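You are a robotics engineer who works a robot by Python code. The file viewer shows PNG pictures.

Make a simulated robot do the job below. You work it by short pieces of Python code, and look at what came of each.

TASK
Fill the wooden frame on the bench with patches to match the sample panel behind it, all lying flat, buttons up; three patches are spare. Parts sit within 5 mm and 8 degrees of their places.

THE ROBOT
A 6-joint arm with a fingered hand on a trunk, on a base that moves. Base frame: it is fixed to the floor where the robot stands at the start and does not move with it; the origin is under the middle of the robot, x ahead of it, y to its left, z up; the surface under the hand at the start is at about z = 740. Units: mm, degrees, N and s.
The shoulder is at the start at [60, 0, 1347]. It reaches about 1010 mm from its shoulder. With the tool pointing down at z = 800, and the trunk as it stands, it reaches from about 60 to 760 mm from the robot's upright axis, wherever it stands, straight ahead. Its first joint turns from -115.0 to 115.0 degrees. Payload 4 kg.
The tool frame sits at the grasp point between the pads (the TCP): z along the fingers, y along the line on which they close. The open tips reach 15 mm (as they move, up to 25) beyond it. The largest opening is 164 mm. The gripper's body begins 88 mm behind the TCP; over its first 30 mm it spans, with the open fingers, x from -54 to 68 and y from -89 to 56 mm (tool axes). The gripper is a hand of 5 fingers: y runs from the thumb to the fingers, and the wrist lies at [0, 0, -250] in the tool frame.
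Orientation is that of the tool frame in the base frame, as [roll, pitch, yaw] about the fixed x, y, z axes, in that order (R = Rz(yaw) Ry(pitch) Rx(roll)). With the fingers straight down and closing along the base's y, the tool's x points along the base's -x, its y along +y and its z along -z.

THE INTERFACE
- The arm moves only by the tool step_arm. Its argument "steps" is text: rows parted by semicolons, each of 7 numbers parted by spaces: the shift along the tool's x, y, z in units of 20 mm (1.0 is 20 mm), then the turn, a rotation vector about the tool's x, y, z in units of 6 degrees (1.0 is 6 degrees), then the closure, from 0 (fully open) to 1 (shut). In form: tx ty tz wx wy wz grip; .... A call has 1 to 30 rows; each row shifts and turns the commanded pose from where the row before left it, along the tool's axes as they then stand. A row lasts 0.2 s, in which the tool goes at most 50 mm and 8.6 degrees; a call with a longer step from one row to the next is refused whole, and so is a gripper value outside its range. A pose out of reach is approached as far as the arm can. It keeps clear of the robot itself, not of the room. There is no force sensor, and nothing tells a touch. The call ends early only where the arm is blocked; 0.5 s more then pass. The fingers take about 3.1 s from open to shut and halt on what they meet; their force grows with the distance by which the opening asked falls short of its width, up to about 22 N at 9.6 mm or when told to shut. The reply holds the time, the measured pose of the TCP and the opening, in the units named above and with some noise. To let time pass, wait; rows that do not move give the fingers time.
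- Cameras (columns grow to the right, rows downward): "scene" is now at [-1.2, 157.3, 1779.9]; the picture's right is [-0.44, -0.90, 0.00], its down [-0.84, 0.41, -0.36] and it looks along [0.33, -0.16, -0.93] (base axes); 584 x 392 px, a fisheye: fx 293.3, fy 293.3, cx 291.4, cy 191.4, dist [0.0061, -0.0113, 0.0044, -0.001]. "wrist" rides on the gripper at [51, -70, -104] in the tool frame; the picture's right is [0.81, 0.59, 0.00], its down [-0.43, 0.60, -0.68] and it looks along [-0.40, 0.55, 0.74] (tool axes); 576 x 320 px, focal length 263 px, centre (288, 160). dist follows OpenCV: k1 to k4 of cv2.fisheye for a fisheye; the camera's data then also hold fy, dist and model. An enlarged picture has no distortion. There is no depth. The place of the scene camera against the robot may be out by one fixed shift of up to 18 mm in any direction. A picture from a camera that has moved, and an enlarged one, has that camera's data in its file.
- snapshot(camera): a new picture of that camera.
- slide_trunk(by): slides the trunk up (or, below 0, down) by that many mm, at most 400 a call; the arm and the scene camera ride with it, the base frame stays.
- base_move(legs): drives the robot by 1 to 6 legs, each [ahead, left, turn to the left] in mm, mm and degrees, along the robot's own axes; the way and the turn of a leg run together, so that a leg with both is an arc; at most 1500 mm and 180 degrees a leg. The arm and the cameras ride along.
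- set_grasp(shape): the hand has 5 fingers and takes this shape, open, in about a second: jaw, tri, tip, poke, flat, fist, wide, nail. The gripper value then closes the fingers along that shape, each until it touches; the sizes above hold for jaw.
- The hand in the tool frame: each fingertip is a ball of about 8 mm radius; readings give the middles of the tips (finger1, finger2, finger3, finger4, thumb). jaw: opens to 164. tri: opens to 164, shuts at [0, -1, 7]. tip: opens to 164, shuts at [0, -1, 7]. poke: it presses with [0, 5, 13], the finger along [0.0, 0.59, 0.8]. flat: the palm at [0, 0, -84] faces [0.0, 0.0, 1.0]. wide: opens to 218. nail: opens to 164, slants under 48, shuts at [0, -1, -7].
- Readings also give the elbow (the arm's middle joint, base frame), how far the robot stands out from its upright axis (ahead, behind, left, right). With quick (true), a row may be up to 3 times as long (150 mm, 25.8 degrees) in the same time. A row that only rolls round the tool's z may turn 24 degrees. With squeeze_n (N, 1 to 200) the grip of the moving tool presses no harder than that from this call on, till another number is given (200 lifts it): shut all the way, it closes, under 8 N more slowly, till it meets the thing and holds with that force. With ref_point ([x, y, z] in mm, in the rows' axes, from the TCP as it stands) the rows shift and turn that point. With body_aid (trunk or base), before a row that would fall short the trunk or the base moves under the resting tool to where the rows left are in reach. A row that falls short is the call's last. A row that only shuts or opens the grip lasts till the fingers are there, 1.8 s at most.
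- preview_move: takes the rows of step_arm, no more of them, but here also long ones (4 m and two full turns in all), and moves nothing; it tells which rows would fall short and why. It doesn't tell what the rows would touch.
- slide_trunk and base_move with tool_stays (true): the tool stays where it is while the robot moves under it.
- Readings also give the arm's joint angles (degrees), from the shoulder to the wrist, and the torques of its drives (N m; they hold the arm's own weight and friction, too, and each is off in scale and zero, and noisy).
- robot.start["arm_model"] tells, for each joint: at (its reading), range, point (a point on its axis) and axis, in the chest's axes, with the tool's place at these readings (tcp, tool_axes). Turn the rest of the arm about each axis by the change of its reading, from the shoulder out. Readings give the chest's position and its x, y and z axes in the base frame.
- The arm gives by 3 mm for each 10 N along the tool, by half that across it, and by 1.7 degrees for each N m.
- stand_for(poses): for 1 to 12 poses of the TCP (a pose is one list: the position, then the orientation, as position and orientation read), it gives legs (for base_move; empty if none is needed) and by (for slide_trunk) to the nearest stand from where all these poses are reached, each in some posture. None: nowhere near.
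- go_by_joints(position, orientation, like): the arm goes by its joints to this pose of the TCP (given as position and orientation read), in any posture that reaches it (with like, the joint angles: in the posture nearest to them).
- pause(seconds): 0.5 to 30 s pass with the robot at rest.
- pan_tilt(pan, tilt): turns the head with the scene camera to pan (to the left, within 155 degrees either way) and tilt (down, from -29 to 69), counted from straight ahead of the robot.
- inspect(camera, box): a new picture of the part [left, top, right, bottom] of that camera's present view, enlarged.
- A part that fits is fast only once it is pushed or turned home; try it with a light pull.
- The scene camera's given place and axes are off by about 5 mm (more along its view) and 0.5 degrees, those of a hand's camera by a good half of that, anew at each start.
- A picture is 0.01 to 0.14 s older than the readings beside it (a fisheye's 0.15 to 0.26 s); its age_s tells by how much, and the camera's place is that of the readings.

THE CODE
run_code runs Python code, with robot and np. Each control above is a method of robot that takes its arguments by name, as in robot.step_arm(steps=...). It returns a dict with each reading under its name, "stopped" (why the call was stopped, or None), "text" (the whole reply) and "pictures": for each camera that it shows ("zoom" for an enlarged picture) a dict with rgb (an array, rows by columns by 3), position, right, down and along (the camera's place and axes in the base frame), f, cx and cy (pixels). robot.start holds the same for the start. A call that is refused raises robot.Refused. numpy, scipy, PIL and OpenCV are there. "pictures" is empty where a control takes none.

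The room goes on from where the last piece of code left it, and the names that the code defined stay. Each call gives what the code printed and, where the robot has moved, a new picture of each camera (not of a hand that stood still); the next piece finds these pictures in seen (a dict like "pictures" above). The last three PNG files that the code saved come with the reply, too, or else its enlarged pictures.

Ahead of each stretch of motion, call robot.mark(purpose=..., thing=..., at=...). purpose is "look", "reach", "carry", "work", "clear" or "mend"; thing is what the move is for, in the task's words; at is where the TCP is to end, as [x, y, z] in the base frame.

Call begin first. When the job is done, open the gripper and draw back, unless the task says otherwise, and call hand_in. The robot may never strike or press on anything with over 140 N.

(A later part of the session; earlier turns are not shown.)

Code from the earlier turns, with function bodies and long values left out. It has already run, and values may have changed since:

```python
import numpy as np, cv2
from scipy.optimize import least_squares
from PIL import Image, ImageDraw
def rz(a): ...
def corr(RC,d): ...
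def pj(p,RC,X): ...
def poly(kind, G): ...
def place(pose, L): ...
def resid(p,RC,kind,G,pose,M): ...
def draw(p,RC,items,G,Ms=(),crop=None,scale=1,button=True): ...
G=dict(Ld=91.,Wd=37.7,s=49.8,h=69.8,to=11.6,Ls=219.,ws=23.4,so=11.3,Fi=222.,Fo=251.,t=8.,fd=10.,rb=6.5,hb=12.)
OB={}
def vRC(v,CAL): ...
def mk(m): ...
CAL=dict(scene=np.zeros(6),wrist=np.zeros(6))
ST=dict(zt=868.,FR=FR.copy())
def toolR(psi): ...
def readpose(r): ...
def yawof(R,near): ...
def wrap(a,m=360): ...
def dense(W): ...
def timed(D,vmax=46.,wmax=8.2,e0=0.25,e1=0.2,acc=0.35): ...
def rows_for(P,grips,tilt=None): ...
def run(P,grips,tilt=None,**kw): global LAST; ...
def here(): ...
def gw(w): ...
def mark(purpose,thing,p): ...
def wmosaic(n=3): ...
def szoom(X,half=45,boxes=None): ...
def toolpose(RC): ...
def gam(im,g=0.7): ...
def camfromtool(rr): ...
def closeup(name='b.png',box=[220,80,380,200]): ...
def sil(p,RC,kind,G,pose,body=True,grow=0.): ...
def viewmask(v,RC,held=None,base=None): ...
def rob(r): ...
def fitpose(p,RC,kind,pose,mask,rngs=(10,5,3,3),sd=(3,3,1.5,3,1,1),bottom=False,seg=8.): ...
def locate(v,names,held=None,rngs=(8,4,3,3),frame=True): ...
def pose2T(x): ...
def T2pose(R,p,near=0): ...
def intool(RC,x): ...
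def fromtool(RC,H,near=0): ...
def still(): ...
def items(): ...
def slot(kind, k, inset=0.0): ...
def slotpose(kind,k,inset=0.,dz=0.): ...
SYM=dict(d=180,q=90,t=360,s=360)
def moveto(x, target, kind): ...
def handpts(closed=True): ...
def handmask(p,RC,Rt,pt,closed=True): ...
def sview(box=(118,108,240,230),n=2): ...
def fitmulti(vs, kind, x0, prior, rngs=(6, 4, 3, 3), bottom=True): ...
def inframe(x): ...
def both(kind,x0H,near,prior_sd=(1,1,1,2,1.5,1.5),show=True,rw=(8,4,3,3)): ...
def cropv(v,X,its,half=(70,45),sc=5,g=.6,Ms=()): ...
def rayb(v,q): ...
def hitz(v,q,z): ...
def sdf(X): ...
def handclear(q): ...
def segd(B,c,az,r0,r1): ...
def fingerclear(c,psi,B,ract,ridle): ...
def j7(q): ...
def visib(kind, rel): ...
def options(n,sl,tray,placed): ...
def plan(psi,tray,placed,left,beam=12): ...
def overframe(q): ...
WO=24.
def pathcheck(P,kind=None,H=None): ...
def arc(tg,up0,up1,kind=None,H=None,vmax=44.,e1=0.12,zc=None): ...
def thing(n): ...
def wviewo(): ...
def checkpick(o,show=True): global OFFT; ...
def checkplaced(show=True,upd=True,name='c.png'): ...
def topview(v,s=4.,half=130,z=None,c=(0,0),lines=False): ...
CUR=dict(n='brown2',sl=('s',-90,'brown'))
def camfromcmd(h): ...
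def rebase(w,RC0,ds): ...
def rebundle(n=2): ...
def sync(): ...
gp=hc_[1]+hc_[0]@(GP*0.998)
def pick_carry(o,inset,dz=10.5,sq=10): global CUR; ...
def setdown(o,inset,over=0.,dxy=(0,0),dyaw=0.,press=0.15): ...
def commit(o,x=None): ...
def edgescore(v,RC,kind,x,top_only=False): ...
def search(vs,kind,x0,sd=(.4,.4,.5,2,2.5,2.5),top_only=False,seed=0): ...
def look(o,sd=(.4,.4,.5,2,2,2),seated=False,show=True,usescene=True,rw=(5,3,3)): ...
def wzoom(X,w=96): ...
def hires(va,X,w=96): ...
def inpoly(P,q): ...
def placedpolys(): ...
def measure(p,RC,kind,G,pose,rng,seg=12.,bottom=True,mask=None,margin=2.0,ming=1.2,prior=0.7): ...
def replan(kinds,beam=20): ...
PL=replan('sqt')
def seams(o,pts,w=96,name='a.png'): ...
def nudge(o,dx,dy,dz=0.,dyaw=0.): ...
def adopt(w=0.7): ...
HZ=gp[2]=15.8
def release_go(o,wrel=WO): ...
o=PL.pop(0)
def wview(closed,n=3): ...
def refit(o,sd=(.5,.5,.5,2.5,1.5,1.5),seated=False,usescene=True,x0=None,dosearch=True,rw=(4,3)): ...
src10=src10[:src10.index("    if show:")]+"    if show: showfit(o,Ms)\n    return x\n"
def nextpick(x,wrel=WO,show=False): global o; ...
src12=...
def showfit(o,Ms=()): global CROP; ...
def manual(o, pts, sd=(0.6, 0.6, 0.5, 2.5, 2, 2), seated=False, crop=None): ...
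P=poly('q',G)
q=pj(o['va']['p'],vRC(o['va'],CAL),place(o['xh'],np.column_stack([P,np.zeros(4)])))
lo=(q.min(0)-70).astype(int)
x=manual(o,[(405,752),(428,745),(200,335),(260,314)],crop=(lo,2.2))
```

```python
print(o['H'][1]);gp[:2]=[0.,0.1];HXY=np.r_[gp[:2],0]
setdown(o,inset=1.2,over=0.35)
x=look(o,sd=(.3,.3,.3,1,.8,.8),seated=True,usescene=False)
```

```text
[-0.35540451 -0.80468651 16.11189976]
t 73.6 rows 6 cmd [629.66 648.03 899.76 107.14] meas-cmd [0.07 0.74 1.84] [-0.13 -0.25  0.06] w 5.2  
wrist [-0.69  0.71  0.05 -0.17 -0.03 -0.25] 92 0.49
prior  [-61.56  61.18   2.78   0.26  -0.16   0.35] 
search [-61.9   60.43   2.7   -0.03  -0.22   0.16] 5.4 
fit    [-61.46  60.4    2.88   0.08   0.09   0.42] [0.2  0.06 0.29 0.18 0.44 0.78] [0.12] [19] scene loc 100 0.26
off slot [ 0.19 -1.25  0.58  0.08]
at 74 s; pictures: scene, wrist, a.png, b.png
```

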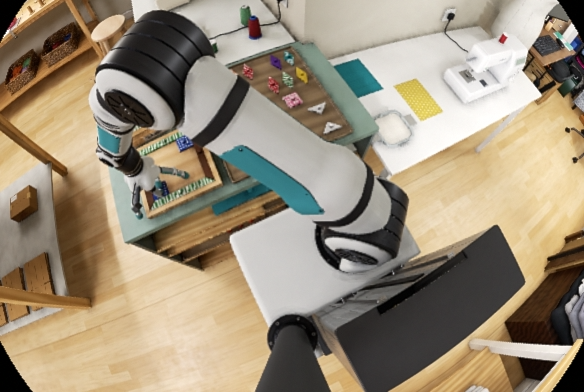

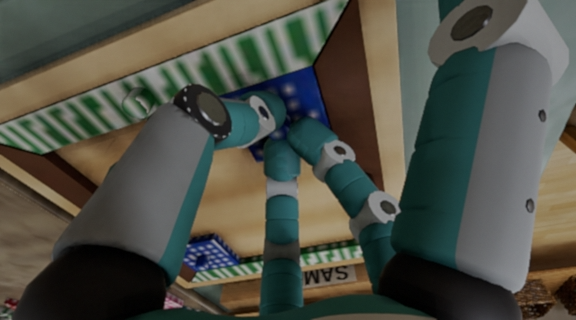

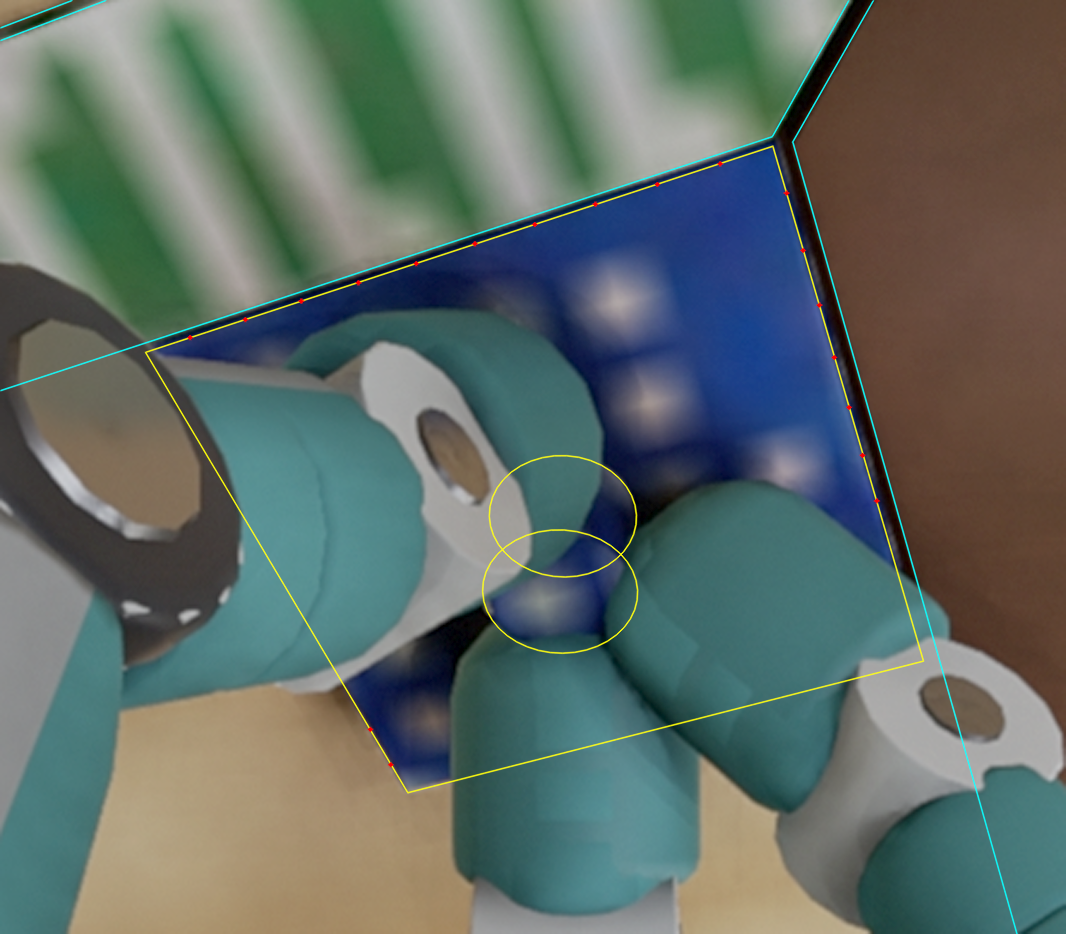

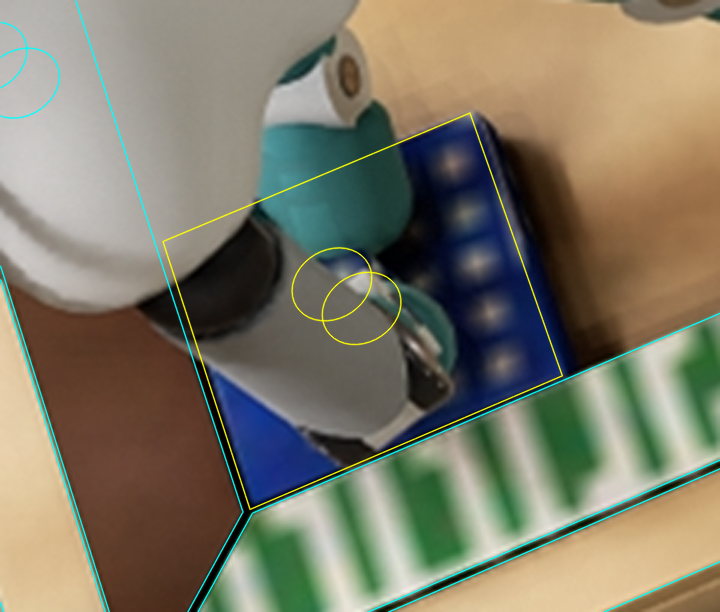

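```python
ST['proud']=2.6
for q in OB.values():
    if q.get('placed'): q['pose'][2]=ST['FR'][2]+2.6
src13='''
def setdown(o,inset,over=0.,dxy=(0,0),dyaw=0.,fin=0.1):
    kind=OB[o['n']]['kind'];k=o['sl'][1];x=o['xh'];ex=np.r_[(rz(ST['FR'][3])@[*dxy,0]),dyaw]
    f=lambda ins,dz:moveto(x,slotpose(kind,k,ins,dz)+ex,kind)
    a=f(inset,x[2]-ST['FR'][2]-ST['proud']-0.8);b=f(inset,2.2);c=f(-over,1.1);d=f(-over,fin)
    mark('carry',thing(o['n']),d)
    rows=[a,a+(b-a)*.4,b,c,d,d] if inset+over>0.05 else [a,a+(b-a)*.3,b,d,d]
    r=run(rows,1.);OB[o['n']].update(seated=True,sl=o['sl']);return r
def release_go(o,wrel=WO):
    b=OB[o['n']]['pose'];tg=np.array([b[0],b[1],b[2]+HZ,o['pk']]);tg[:2]-=(toolR(o['pk'])@HXY)[:2]
    mark('clear',thing(CUR['n']),here()+[0,0,14,0]);h=here()+[0,0,0.5,0];run([h,h],gw(wrel))
    P=arc(tg,14,16)
    mark('reach',thing(o['n']),tg);g=np.full(len(P),gw(WO));g[:3]=gw(wrel)
    return run(P,g)
'''
open('tk13.py','w').write(src13);exec(src13)
h=here();mark('work',thing(o['n']),h+[0,0.1,0.5,0]);run([h+[0,0.1,1.5,0],h+[0,0.1,1.5,0],h+[0,0.1,0.6,0],h+[0,0.1,0.6,0]],1.)
x=look(o,sd=(.5,.5,.3,1,.8,.8),seated=True,usescene=False)
```

```text
t 74.5 rows 4 cmd [629.66 648.13 900.36 107.14] meas-cmd [0.24 0.49 2.14] [-0.1  -0.35  0.06] w 5.2  
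wrist [-0.84  1.24 -0.93 -0.17  0.   -0.19] 96 0.61
prior  [-61.74  60.54   4.55   0.06   0.14   0.4 ] 
search [-62.22  60.54   4.46   0.05   0.23  -0.36] 5.4 
fit    [-61.79  60.49   4.46  -0.04  -0.04   0.47] [0.23 0.06 0.31 0.2  0.45 0.84] [0.27] [19] scene loc 101 0.32
off slot [-0.14 -1.16  1.86 -0.04]
at 75 s; pictures: scene, wrist, a.png, b.png
```

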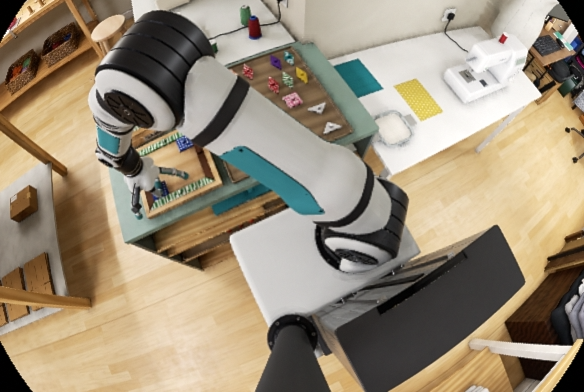

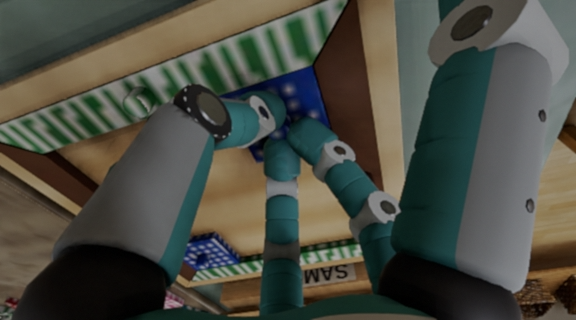

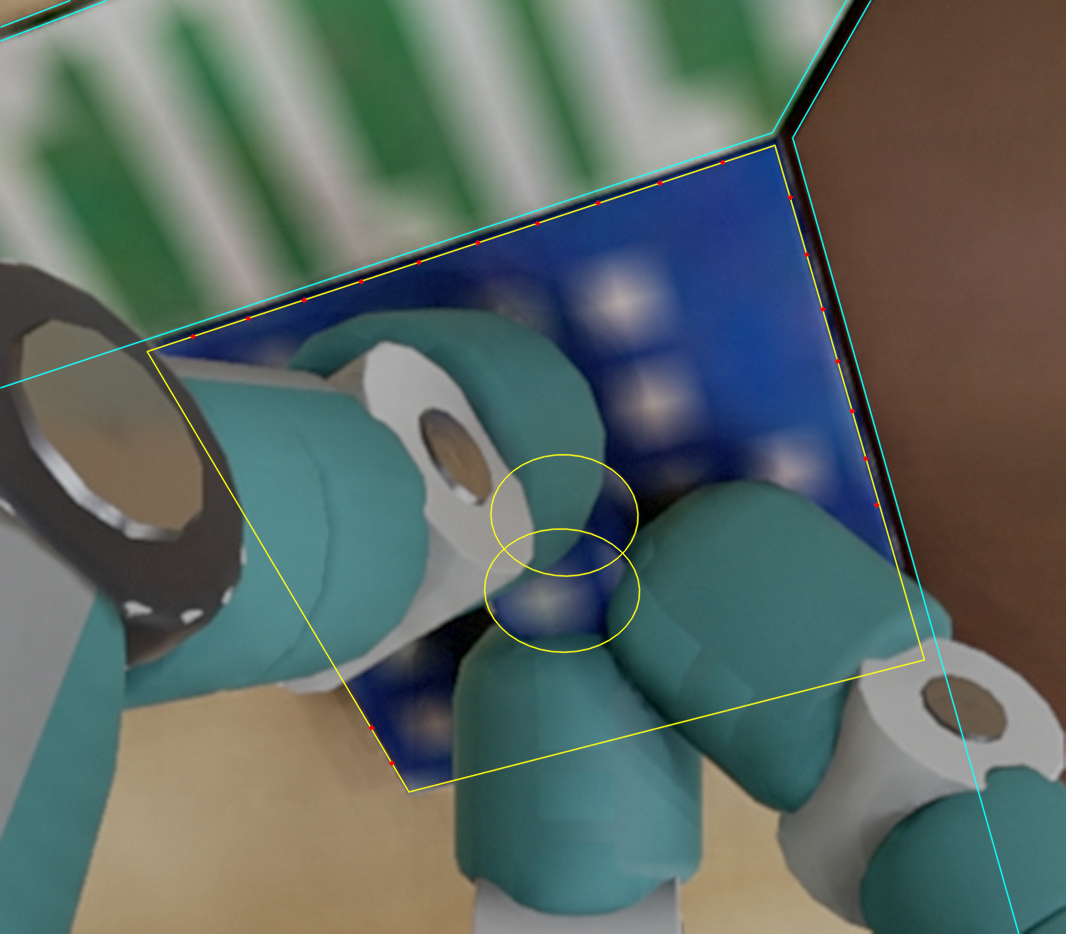

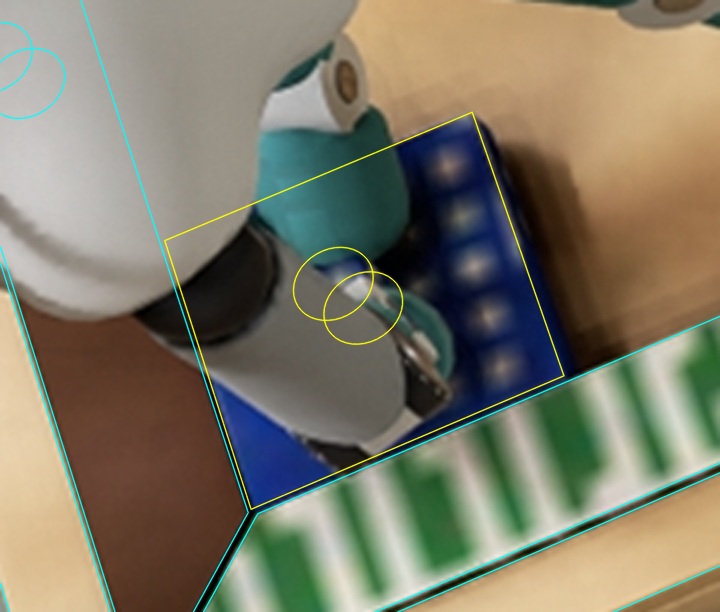

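```python
src14='''
def localbundle(views,free,freeproud=True,freeG=('Fo',),it=2,rng=3,psd=0.5):
    # views: (view, held(kind,pose) or None, names)
    for k in range(it):
        for v,held,names in views:
            RC=vRC(v,CAL);m=mk(viewmask(v,RC,held))
            v['M']={n:measure(v['p'],RC,OB[n]['kind'],G,OB[n]['pose'],rng if v['cam']=='wrist' else 2.5,bottom=False,mask=m,seg=9) for n in names}
            for kk in ('fi','fo'): v['M'][kk]=measure(v['p'],RC,kk,G,ST['FR'],rng,bottom=False,mask=m,seg=12)
        x0=np.concatenate([[ST['proud']],[G[g] for g in freeG]]+[OB[n]['pose'][[0,1,3]] for n in free]+[v['d'] for v,_,_ in views]);a=1+len(freeG);b=a+3*len(free)
        def un(x):
            g=dict(G);g.update(zip(freeG,x[1:a]));po={n:q['pose'].copy() for n,q in OB.items()}
            for i,n in enumerate(free): po[n][[0,1,3]]=x[a+3*i:a+3*i+3]
            for n,q in OB.items():
                if q.get('placed'): po[n][2]=ST['FR'][2]+x[0]
            return g,po
        def f(x):
            g,po=un(x);R=[]
            for i,(v,_,_) in enumerate(views):
                d=x[b+6*i:b+6*i+6];RC=corr(corr(v['RC0'],CAL[v['cam']]),d)
                R+=[rob(resid(v['p'],RC,n if n in('fi','fo') else OB[n]['kind'],g,ST['FR'] if n in('fi','fo') else po[n],M)/0.6) for n,M in v['M'].items() if len(M)]+[d/v['ds']]
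            return np.concatenate(R+[[(x[0]-x0[0])/(1 if freeproud else .001)],(x[1:a]-x0[1:a])/1.,(x[a:b]-x0[a:b])/psd])
        s=least_squares(f,x0,max_nfev=12,x_scale='jac');g,po=un(s.x);G.update(g);ST['proud']=s.x[0]
        for n in po: OB[n]['pose']=po[n]
        for i,(v,_,_) in enumerate(views): v['d']=s.x[b+6*i:b+6*i+6]
    print('proud %.2f'%ST['proud'],{g:round(G[g],2) for g in freeG},'rms',round(float(np.sqrt(np.mean(s.fun**2))),2))
def report():
    for n,q in OB.items():
        if q.get('placed'):
            e=inframe(q['pose'])-inframe(slotpose(*q['sl'][:2]));e[3]=wrap(e[3],SYM[q['kind']]);print('  ',n,q['sl'][1],e[[0,1,3]].round(2))
'''
open('tk14.py','w').write(src14);exec(src14)
pl=[n for n in OB if OB[n].get('placed')]
vv=[(a,('q',xx),pl) for a,b,xx in o['views']]+[(b,('q',xx),pl) for a,b,xx in o['views'][:1]]
localbundle(vv,pl,freeG=('Fo','ws'),it=3);report()
for w,_,_ in vv: print(w['d'].round(2))
va=o['va'];RC=vRC(va,CAL)
for n,M in va['M'].items():
    if len(M): print(n,[(int(m[0]),round(float(r/m[7]),1)) for m,r in zip(M,resid(va['p'],RC,n if n in('fi','fo') else OB[n]['kind'],G,ST['FR'] if n in('fi','fo') else OB[n]['pose'],M))])
Image.fromarray(gam(draw(va['p'],RC,items(),G,list(va['M'].values())))).save('a.png')
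print(inframe(fromtool(RC,o['H'],0)).round(2))
```

```text
proud 1.77 {'Fo': np.float64(248.19), 'ws': np.float64(23.16)} rms 0.52
   blue2 -45 [-1.21  0.21  0.  ]
   green1 180 [ 0.15  0.24 -0.05]
   brown1 90 [-0.32 -0.01 -0.1 ]
   green2 0 [ 0.1   0.2  -0.04]
   brown2 -90 [ 1.    0.11 -0.13]
[ 0.55  0.24  0.76  0.15 -0.21  0.06]
[-0.23  0.07  0.6  -0.28 -0.11 -0.25]
[-0.31  0.28 -0.12 -0.31 -0.09 -0.21]
[-3.12  0.6   2.68  0.07 -0.09  0.24]
blue2 [(0, 0.4), (0, 0.3), (0, 0.4), (1, 0.0), (1, -0.2), (1, -0.1), (1, -0.0), (1, 0.1), (2, 0.0), (2, 0.1), (3, -0.8)]
green1 [(0, -1.3), (0, -0.8), (0, -0.6), (0, -0.7), (0, -0.9), (0, -1.0), (0, -1.1), (1, -1.4), (1, -1.3), (2, -0.2), (2, -0.0), (2, -0.0), (2, -0.0), (2, -0.1), (2, -0.1), (2, -0.4), (2, -0.1), (2, -0.2), (2, -0.1), (2, -0.2), (2, -0.2), (2, -0.2), (2, -0.3), (2, -0.2), (2, -0.2), (2, -0.3), (2, -0.3), (2, -0.3), (3, -2.0)]
brown1 [(0, -0.1), (2, 0.1), (2, -0.0), (2, -0.0), (2, -0.0), (2, 0.0), (2, 0.1), (2, 0.1), (2, 0.1), (2, 0.1), (2, 0.0), (2, -0.1), (2, -0.0), (2, -0.0), (3, -0.0), (3, 0.5)]
green2 [(0, 0.2), (0, 0.2), (0, 0.4), (0, 0.3), (0, 0.2), (0, 0.2), (0, 0.8), (0, 1.0), (0, 1.1), (0, 0.7), (1, 0.2), (1, 0.1), (1, -0.4), (2, 0.2), (2, 0.4), (2, 0.4), (2, 0.0), (2, 0.4), (2, 0.4), (2, 0.5), (2, 0.2), (2, 0.3), (2, 0.2), (2, 0.3), (2, 0.3), (2, -0.1), (2, 0.2), (2, 0.2)]
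brown2 [(0, -0.3), (0, -0.0), (0, -0.1), (1, 0.3), (1, 0.2), (2, -0.0), (2, 0.0), (2, 0.0), (2, 0.1), (2, 0.1), (3, 0.2), (3, 0.1), (3, -0.1)]
fo [(0, -0.1), (0, 0.1), (0, 0.1), (0, -0.1), (0, -0.0), (0, -0.0), (0, -0.1), (0, -0.4), (0, -0.3), (0, -0.5), (0, -0.2), (1, 0.2), (1, 0.0), (2, 0.3), (2, 0.2), (2, -0.1), (2, -0.0), (2, -0.1), (2, 0.2), (2, 2.1), (2, 2.1), (2, 1.9), (3, 0.2), (3, 0.1), (3, 0.0)]
[-61.57  60.73   3.42  -0.09  -0.16   0.37]
at 75 s; pictures: a.png
```

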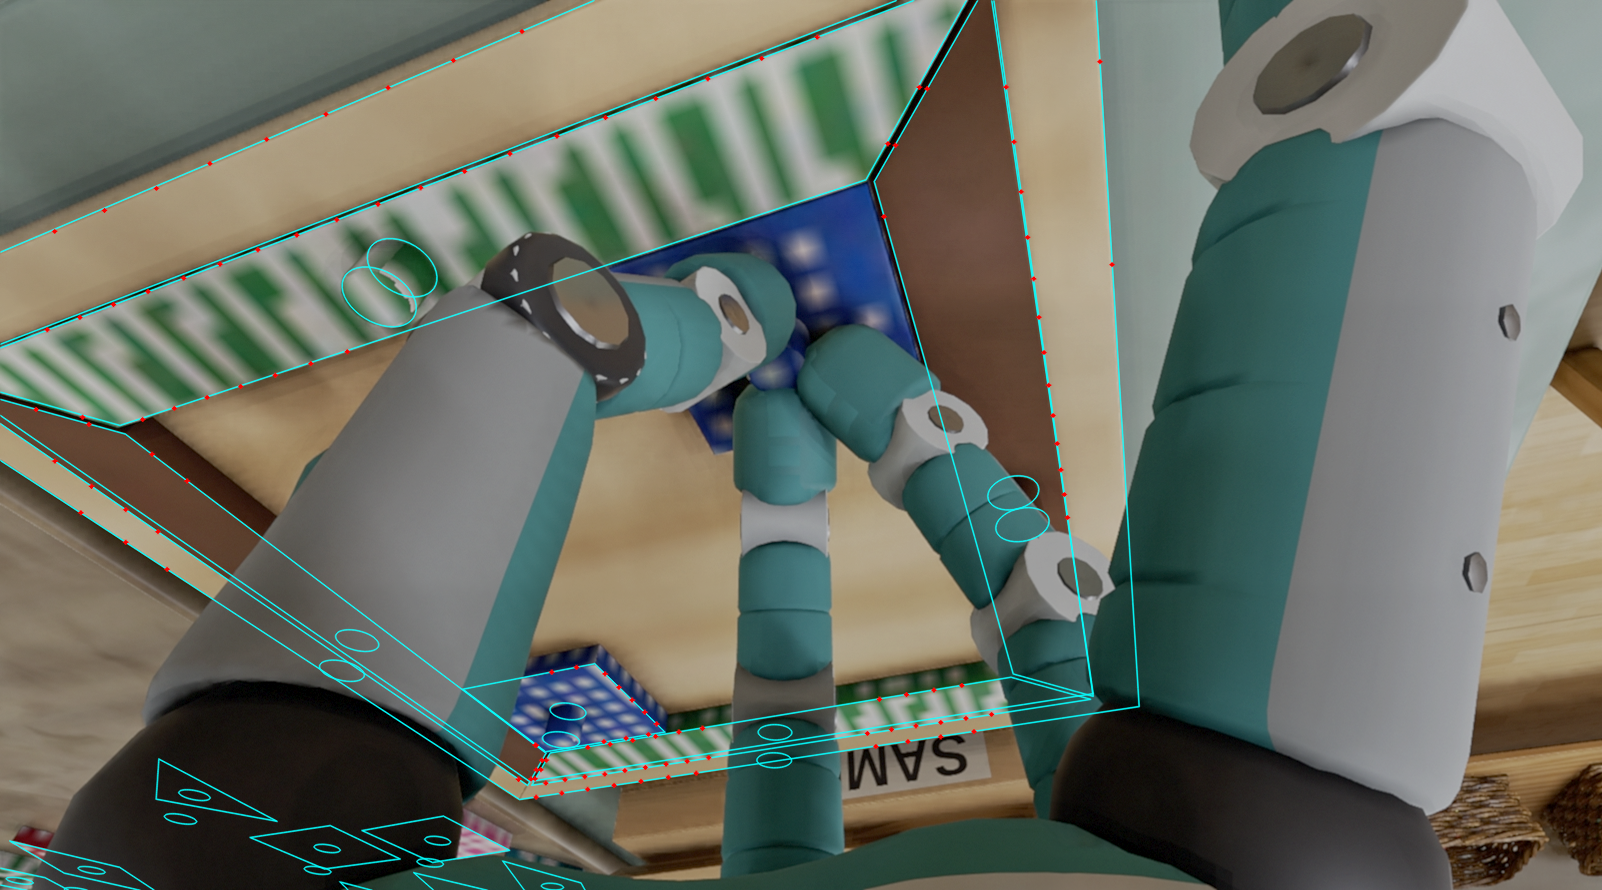

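```python
ST['proud']=2.0
for q in OB.values():
    if q.get('placed'): q['pose'][2]=ST['FR'][2]+2.0
localbundle(vv,pl,freeproud=False,freeG=('Fo',),it=1);report()
h=here();mark('work',thing(o['n']),h+[0,1.3,-1.2,0]);run([h+[0.1,1.3,-0.2,0],h+[0.1,1.3,-1.2,0],h+[0.1,1.3,-1.2,0]],1.)
x=look(o,sd=(.5,.5,.3,1,.8,.8),seated=True,usescene=False)
```

```text
proud 2.00 {'Fo': np.float64(248.52)} rms 0.51
   blue2 -45 [-1.39  0.34  0.03]
   green1 180 [-0.04  0.34 -0.07]
   brown1 90 [-0.5   0.09 -0.1 ]
   green2 0 [-0.08  0.27 -0.06]
   brown2 -90 [ 0.8   0.25 -0.16]
t 75.2 rows 3 cmd [629.76 649.43 899.16 107.14] meas-cmd [ 0.08 -0.09  0.44] [-0.1  -0.35  0.06] w 5.7  
wrist [-0.68  0.23 -0.04 -0.26 -0.06 -0.2 ] 95 0.33
prior  [-61.63  61.78   2.06  -0.07  -0.11   0.4 ] 
search [-61.84  61.59   1.95  -0.12  -0.04   0.58] 5.4 
fit    [-61.32  61.61   2.07  -0.05  -0.05   0.62] [0.23 0.06 0.3  0.19 0.46 0.83] [0.08] [18] scene loc 83 0.28
off slot [ 0.33 -0.04  0.07 -0.05]
at 75 s; pictures: scene, wrist, a.png, b.png
```

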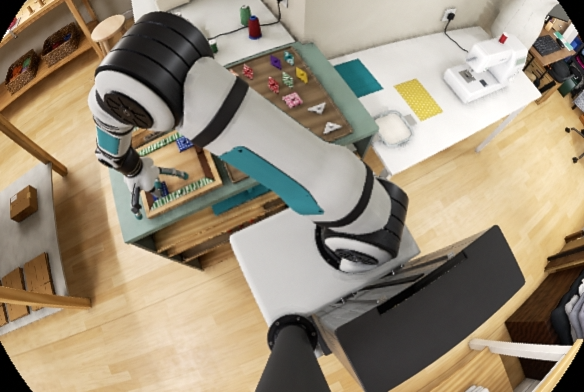

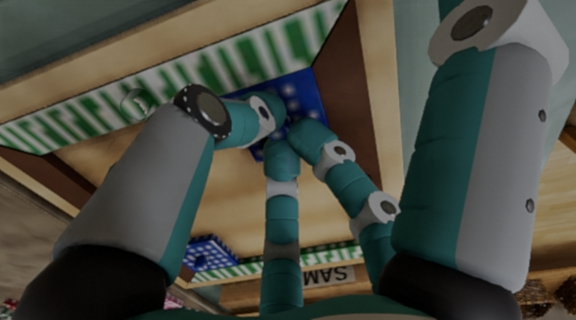

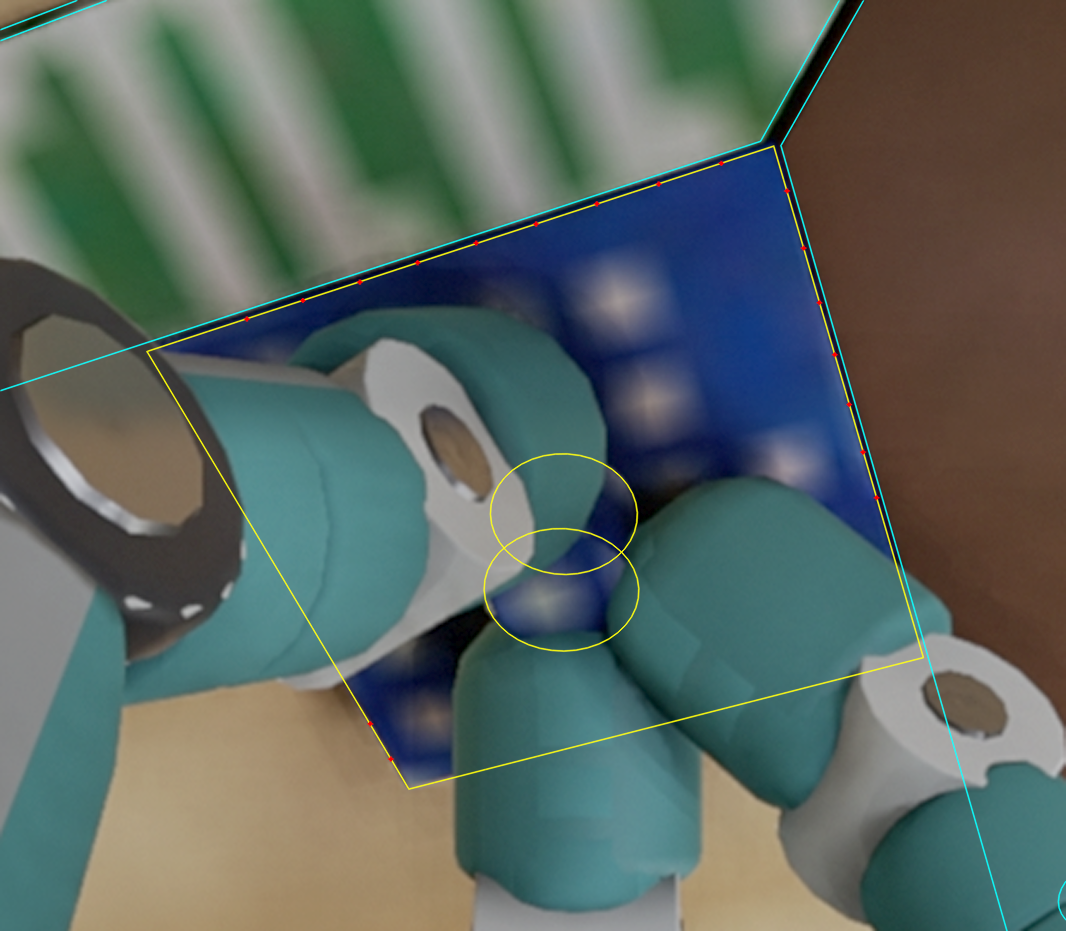

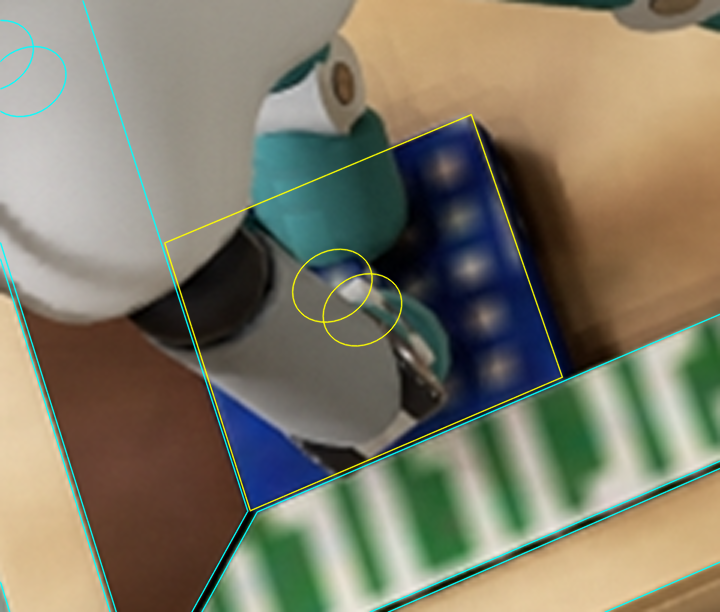

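```python
ALLV=[]
def keep(o):
    pl=[n for n in OB if OB[n].get('placed')];kind=OB[o['n']]['kind']
    ALLV.append([(a,(kind,xx),pl) for a,b,xx in o['views']])
keep(o)
nextpick(x)
pick_carry(o,inset=1.2);print(LAST['fingertips'])
x=look(o,sd=(.6,.6,.4,2.5,1.2,1.2),usescene=False)
```

```text
NEXT pink2 ('q', 45, 'pink')
t 77.0 rows 2 cmd [629.76 649.43 899.66 107.14] meas-cmd [ 0.4  -0.08 -0.06] [-0.13 -0.25  0.06] w 22.9  
path ok (141.1, 99.0, 28) bow 0
t 81.4 rows 17 cmd [752.28 144.33 889.27  98.9 ] meas-cmd [-0.31  0.76  0.73] [-0.08 -0.11  0.1 ] w 22.9  
located [-0.42  0.91 -0.45  0.   -0.07 -0.13] 50 0.4 true-cmd [ 0.05 -0.7   0.95] | patch moved [ 0.07 -0.13  0.    0.01] 7 | in tool [ 0.58  0.24 16.75]
grasp offset [0.58 0.14 0.95]
scene [-1.79 -0.64  1.41  0.06 -0.06  0.24] 75 0.08
   blue1 135 off slot [ 0.26 -0.19 -0.33] vs kept [-0.06 -0.15 -0.28] 24 0.81
   blue2 -45 off slot [-1.03  0.41  0.26] vs kept [0.37 0.07 0.23] 24 0.36
   green1 180 off slot [-0.05  0.39 -0.06] vs kept [-0.01  0.05  0.01] 27 0.13
   brown1 90 off slot [-0.52  0.27 -0.12] vs kept [-0.03  0.18 -0.02] 29 0.24
   green2 0 off slot [0.14 0.5  0.15] vs kept [0.22 0.22 0.21] 29 0.21
   brown2 -90 off slot [ 0.97  0.11 -0.14] vs kept [ 0.17 -0.14  0.02] 29 0.17
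t 82.9 rows 2 cmd [752.32 144.93 888.32  98.9 ] meas-cmd [-1.03 -0.62  2.48] [-0.08 -0.11  0.1 ] w 6.4  
path ok (61.3, 69.7, 31) bow 0
t 87.4 rows 17 cmd [751.51 646.3  909.87  95.99] meas-cmd [0.34 0.09 1.43] [ 0.   -0.   -0.29] w 6.8  
[[95.0, -30.0, 3.6], [6.4, 9.6, 5.5], [-7.2, 9.9, 6.3], [-89.0, -29.1, 3.8], [-0.2, -10.8, 5.8]]
wrist [-0.27  0.51 -0.27 -0.09 -0.25  0.04] 55 0.47
prior  [60.32 59.51 13.18 -0.25 -0.06 -0.07] 
search [60.47 59.3  13.34 -0.78  0.59 -0.05] 5.1 
fit    [60.43 59.26 13.35 -0.88  0.36 -0.15] [0.17 0.1  0.39 0.17 0.59 0.64] [0.24] [27] scene loc 122 0.28
off slot [-1.23 -2.4  11.35 -0.88]
at 87 s; pictures: scene, wrist, c.png, a.png, b.png
```

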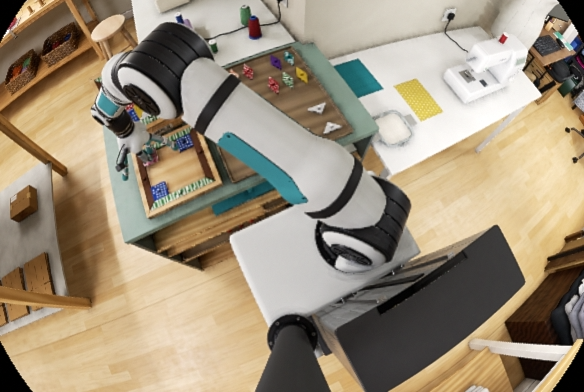

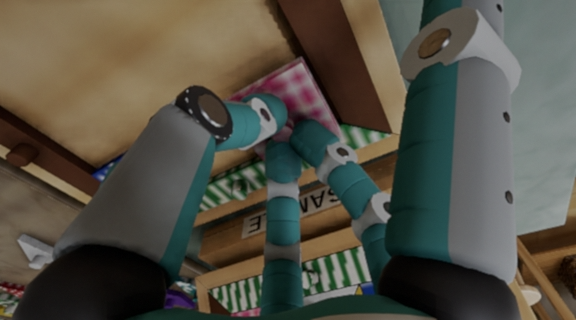

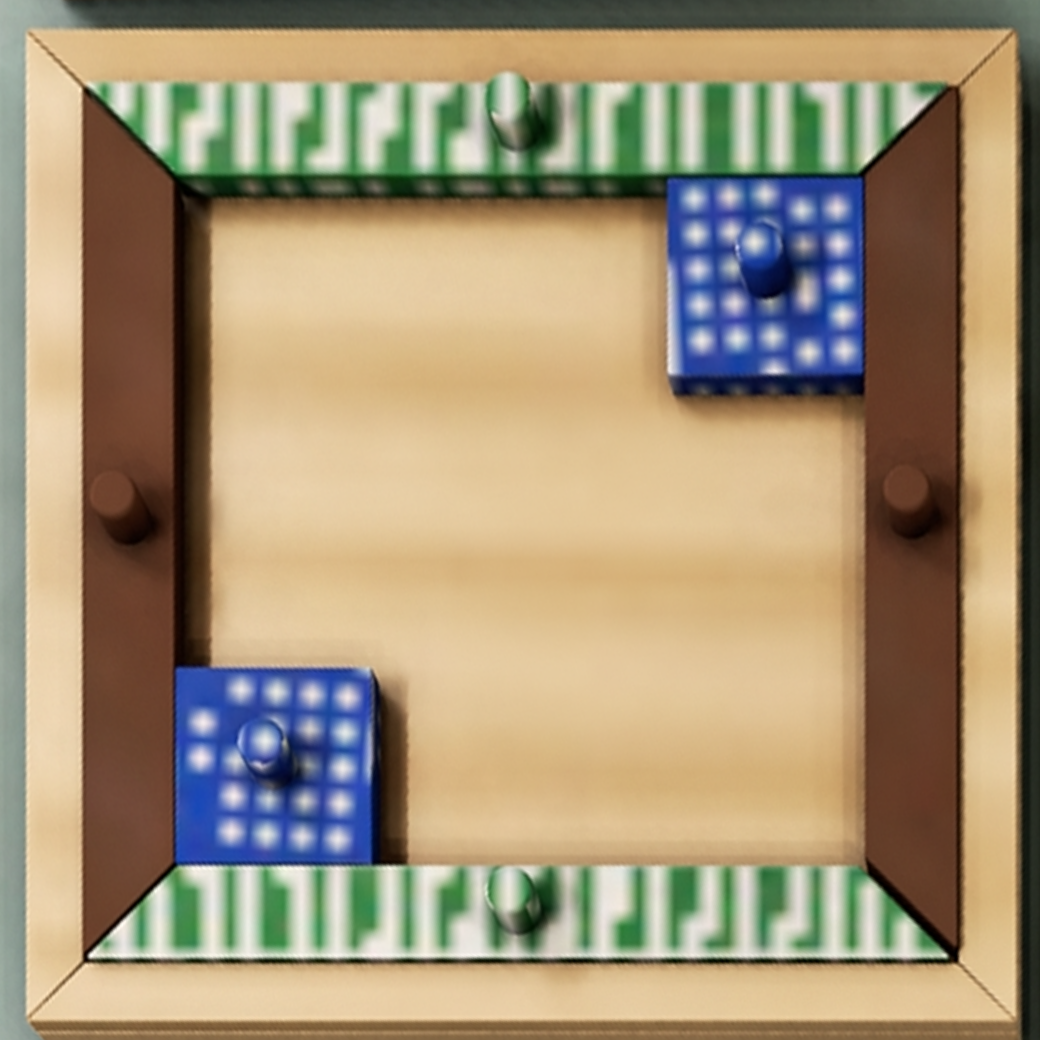

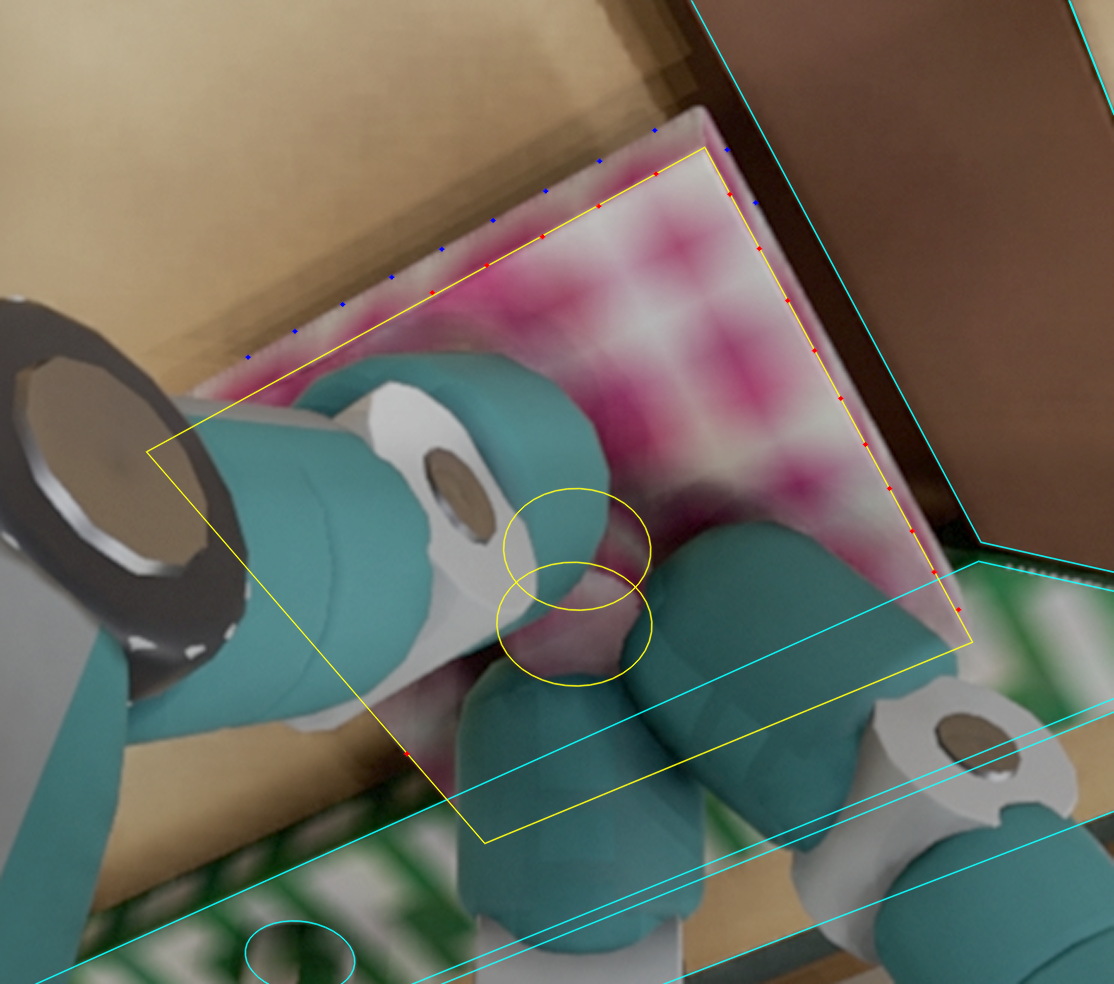

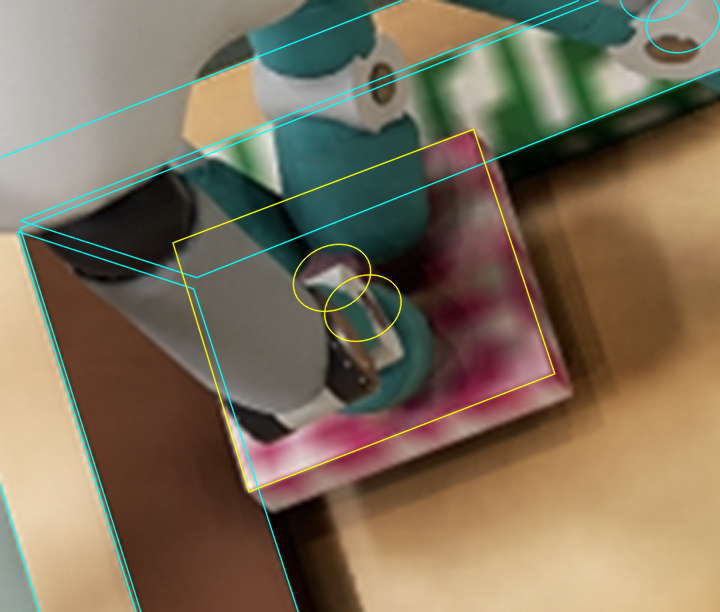

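```python
for n,(dx,dy) in dict(green1=(0,.2),brown1=(-.45,.05),green2=(-.1,.35),brown2=(.6,.05)).items():
    OB[n]['pose']=slotpose('s',OB[n]['sl'][1])+np.r_[rz(ST['FR'][3])@[dx,dy,0],0];OB[n].pop('xs',None)
def adopt(w=0.5):
    for n,q in OB.items():
        if q.get('placed') and 'xs' in q:
            d=(q.pop('xs')-q['pose'])*[1,1,0,1]
            if q['kind']!='s' and (n==LASTN or np.abs(d[:2]).max()>0.5): q['pose']=q['pose']+w*d
def nextpick(x,wrel=WO,show=False):
    global o,LASTN
    keep(o);commit(o,x);LASTN=o['n'];o=PL.pop(0);print('NEXT',o['n'],o['sl'])
    release_go(o,wrel);checkpick(o,show=show);print('grasp offset',(o['H'][1]-gp).round(2));vs=checkplaced();ALLS.append((vs,None,[n for n in OB if OB[n].get('placed')]));adopt(0.5)
    if np.abs(o['H'][1]-gp).max()>2.5: raise RuntimeError('look first')
ALLS=[]
setdown(o,inset=1.2,over=0.55)
x=look(o,sd=(.5,.5,.3,1,.8,.8),seated=True,usescene=False)
```

```text
t 88.7 rows 6 cmd [753.27 649.26 898.62  96.86] meas-cmd [-0.74 -0.69  2.48] [-0.21  0.08 -0.06] w 6.9  
wrist [-1.24  0.72 -0.83 -0.03 -0.25 -0.12] 42 0.38
prior  [61.42 61.47  2.57  0.12  0.29 -0.04] 
search [61.31 61.39  2.65  0.19  0.13 -0.36] 6.0 
fit    [61.2  61.38  2.66  0.06  0.11 -0.12] [0.23 0.09 0.32 0.21 0.57 0.89] [0.36] [16] scene loc 122 0.34
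off slot [-0.46 -0.28  0.66  0.06]
at 89 s; pictures: scene, wrist, a.png, b.png
```

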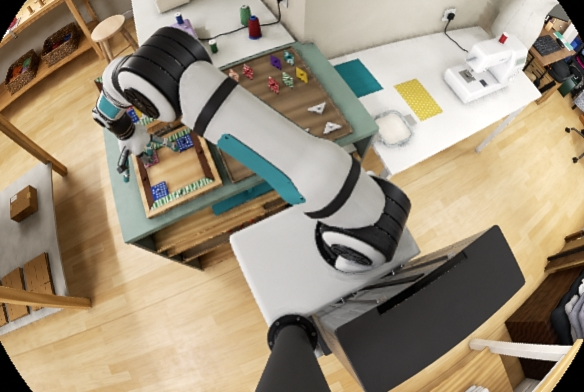

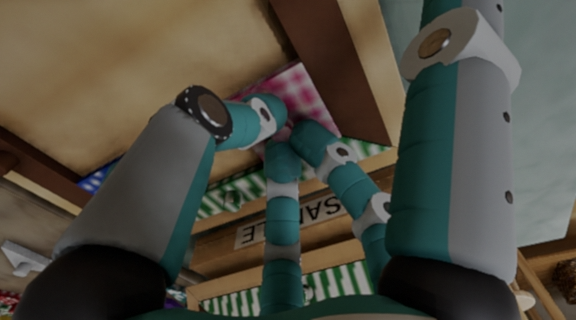

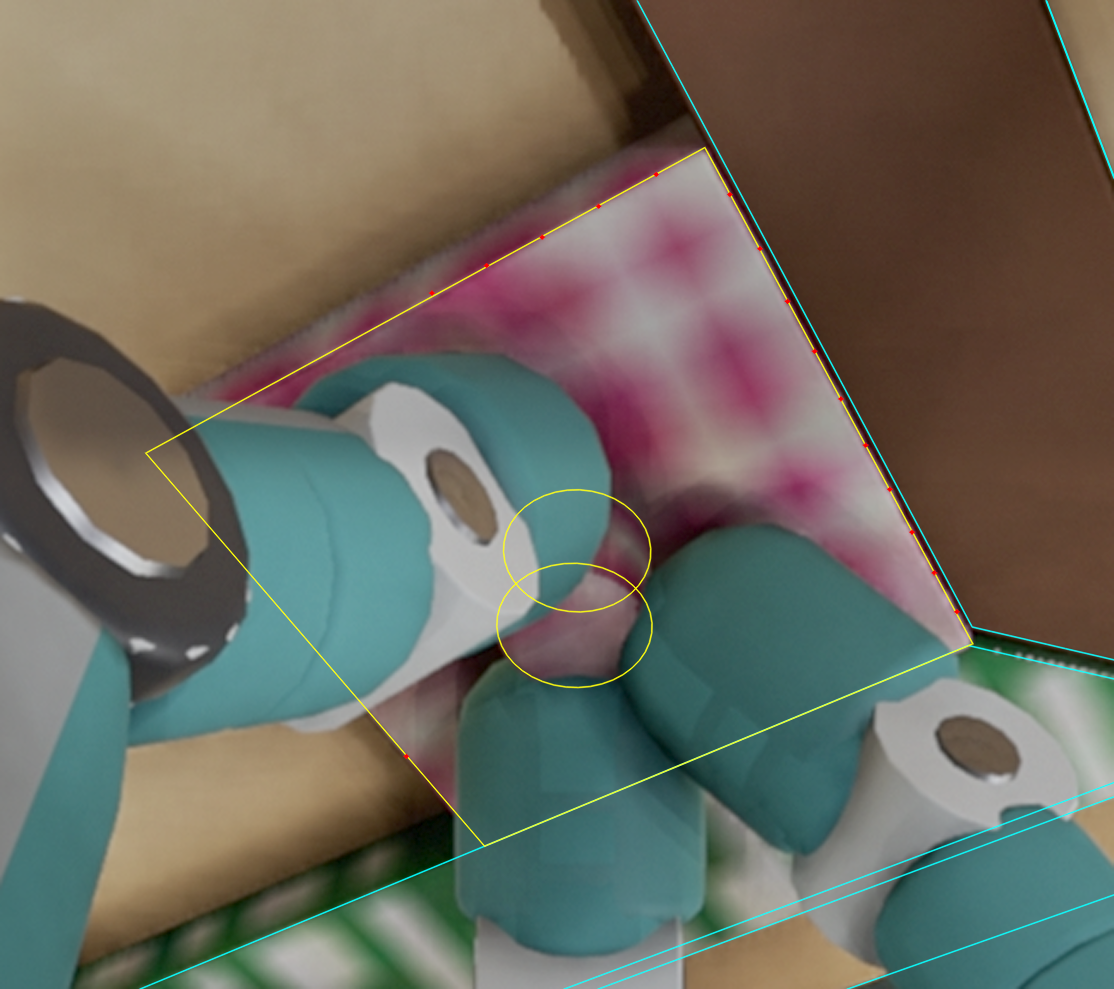

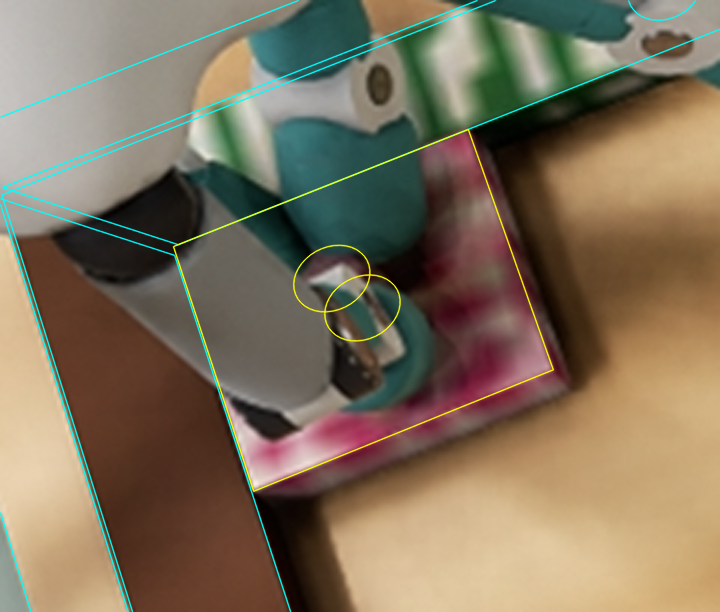

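```python
src13=src13.replace("h=here()+[0,0,0.5,0];run([h,h],gw(wrel))","up=0.5-inframe(CUR['xh'])[2]+ST['proud'];h=here()+[0,0,min(up,.7) if up>.15 else 0,0];run([h,h] if up>.15 else [h],gw(wrel))")
open('tk13.py','w').write(src13);exec(src13)
nextpick(x)
pick_carry(o,inset=1.2);print(LAST['fingertips'])
x=look(o,sd=(.6,.6,.4,2.5,1.2,1.2),usescene=False)
```

```text
NEXT pink1 ('q', -135, 'pink')
t 90.3 rows 1 cmd [753.27 649.26 898.62  96.86] meas-cmd [-0.94 -0.13  1.48] [-0.2  -0.02 -0.06] w 23.9  
path ok (21.5, 99.0, 30) bow 0
t 93.2 rows 12 cmd [865.17 379.89 889.27 128.98] meas-cmd [-1.09  0.83  0.83] [-0.11  0.3  -0.08] w 23.6  
located [ 0.29  0.02 -0.39  0.12 -0.3  -0.13] 30 0.47 true-cmd [-0.44 -0.45  0.15] | patch moved [-0.21  0.14  0.    0.42] 6 | in tool [ 0.36  0.72 15.94]
grasp offset [0.36 0.62 0.14]
scene [-3.34 -0.69  1.61  0.06 -0.01  0.21] 72 0.14
   blue1 135 off slot [ 0.26 -0.22 -0.35] vs kept [-0.04 -0.1  -0.16] 24 0.81
   pink2 45 off slot [-0.3  -0.1  -0.06] vs kept [ 0.15  0.17 -0.12] 24 0.18
   blue2 -45 off slot [-1.    0.41  0.32] vs kept [0.21 0.04 0.17] 24 0.36
   green1 180 off slot [-0.04  0.35 -0.06] vs kept [-0.05  0.15 -0.06] 27 0.11
   brown1 90 off slot [-0.45  0.29 -0.05] vs kept [-0.    0.24 -0.05] 29 0.79
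   green2 0 off slot [0.15 0.61 0.14] vs kept [0.25 0.27 0.14] 29 0.94
   brown2 -90 off slot [ 0.97  0.09 -0.12] vs kept [ 0.37  0.04 -0.12] 29 0.17
t 94.7 rows 1 cmd [865.17 379.89 889.27 128.98] meas-cmd [-1.25  0.99  0.73] [-0.11  0.3  -0.18] w 8.4  
path ok (39.4, 49.1, 28) bow 0
t 97.3 rows 12 cmd [631.3  524.67 910.01 125.58] meas-cmd [0.03 0.16 1.09] [-0.02 -0.14 -0.18] w 8.3  
[[94.8, -30.9, 3.1], [6.7, 8.8, 6.4], [-6.9, 10.1, 5.2], [-88.5, -28.5, 5.9], [0.6, -11.5, 6.0]]
wrist [-0.05 -0.03 -0.38 -0.13 -0.32 -0.11] 88 0.31
prior  [-60.47 -61.34  12.96  -0.02  -0.01  -0.25] 
search [-60.25 -61.25  13.56  -0.22   0.19  -0.53] 3.7 
fit    [-59.98 -61.11  13.11  -0.31  -0.03  -0.88] [0.23 0.1  0.39 0.44 0.91 0.39] [0.69] [26] scene loc 107 0.41
off slot [ 1.68  0.54 11.11 -0.31]
at 97 s; pictures: scene, wrist, c.png, a.png, b.png
```

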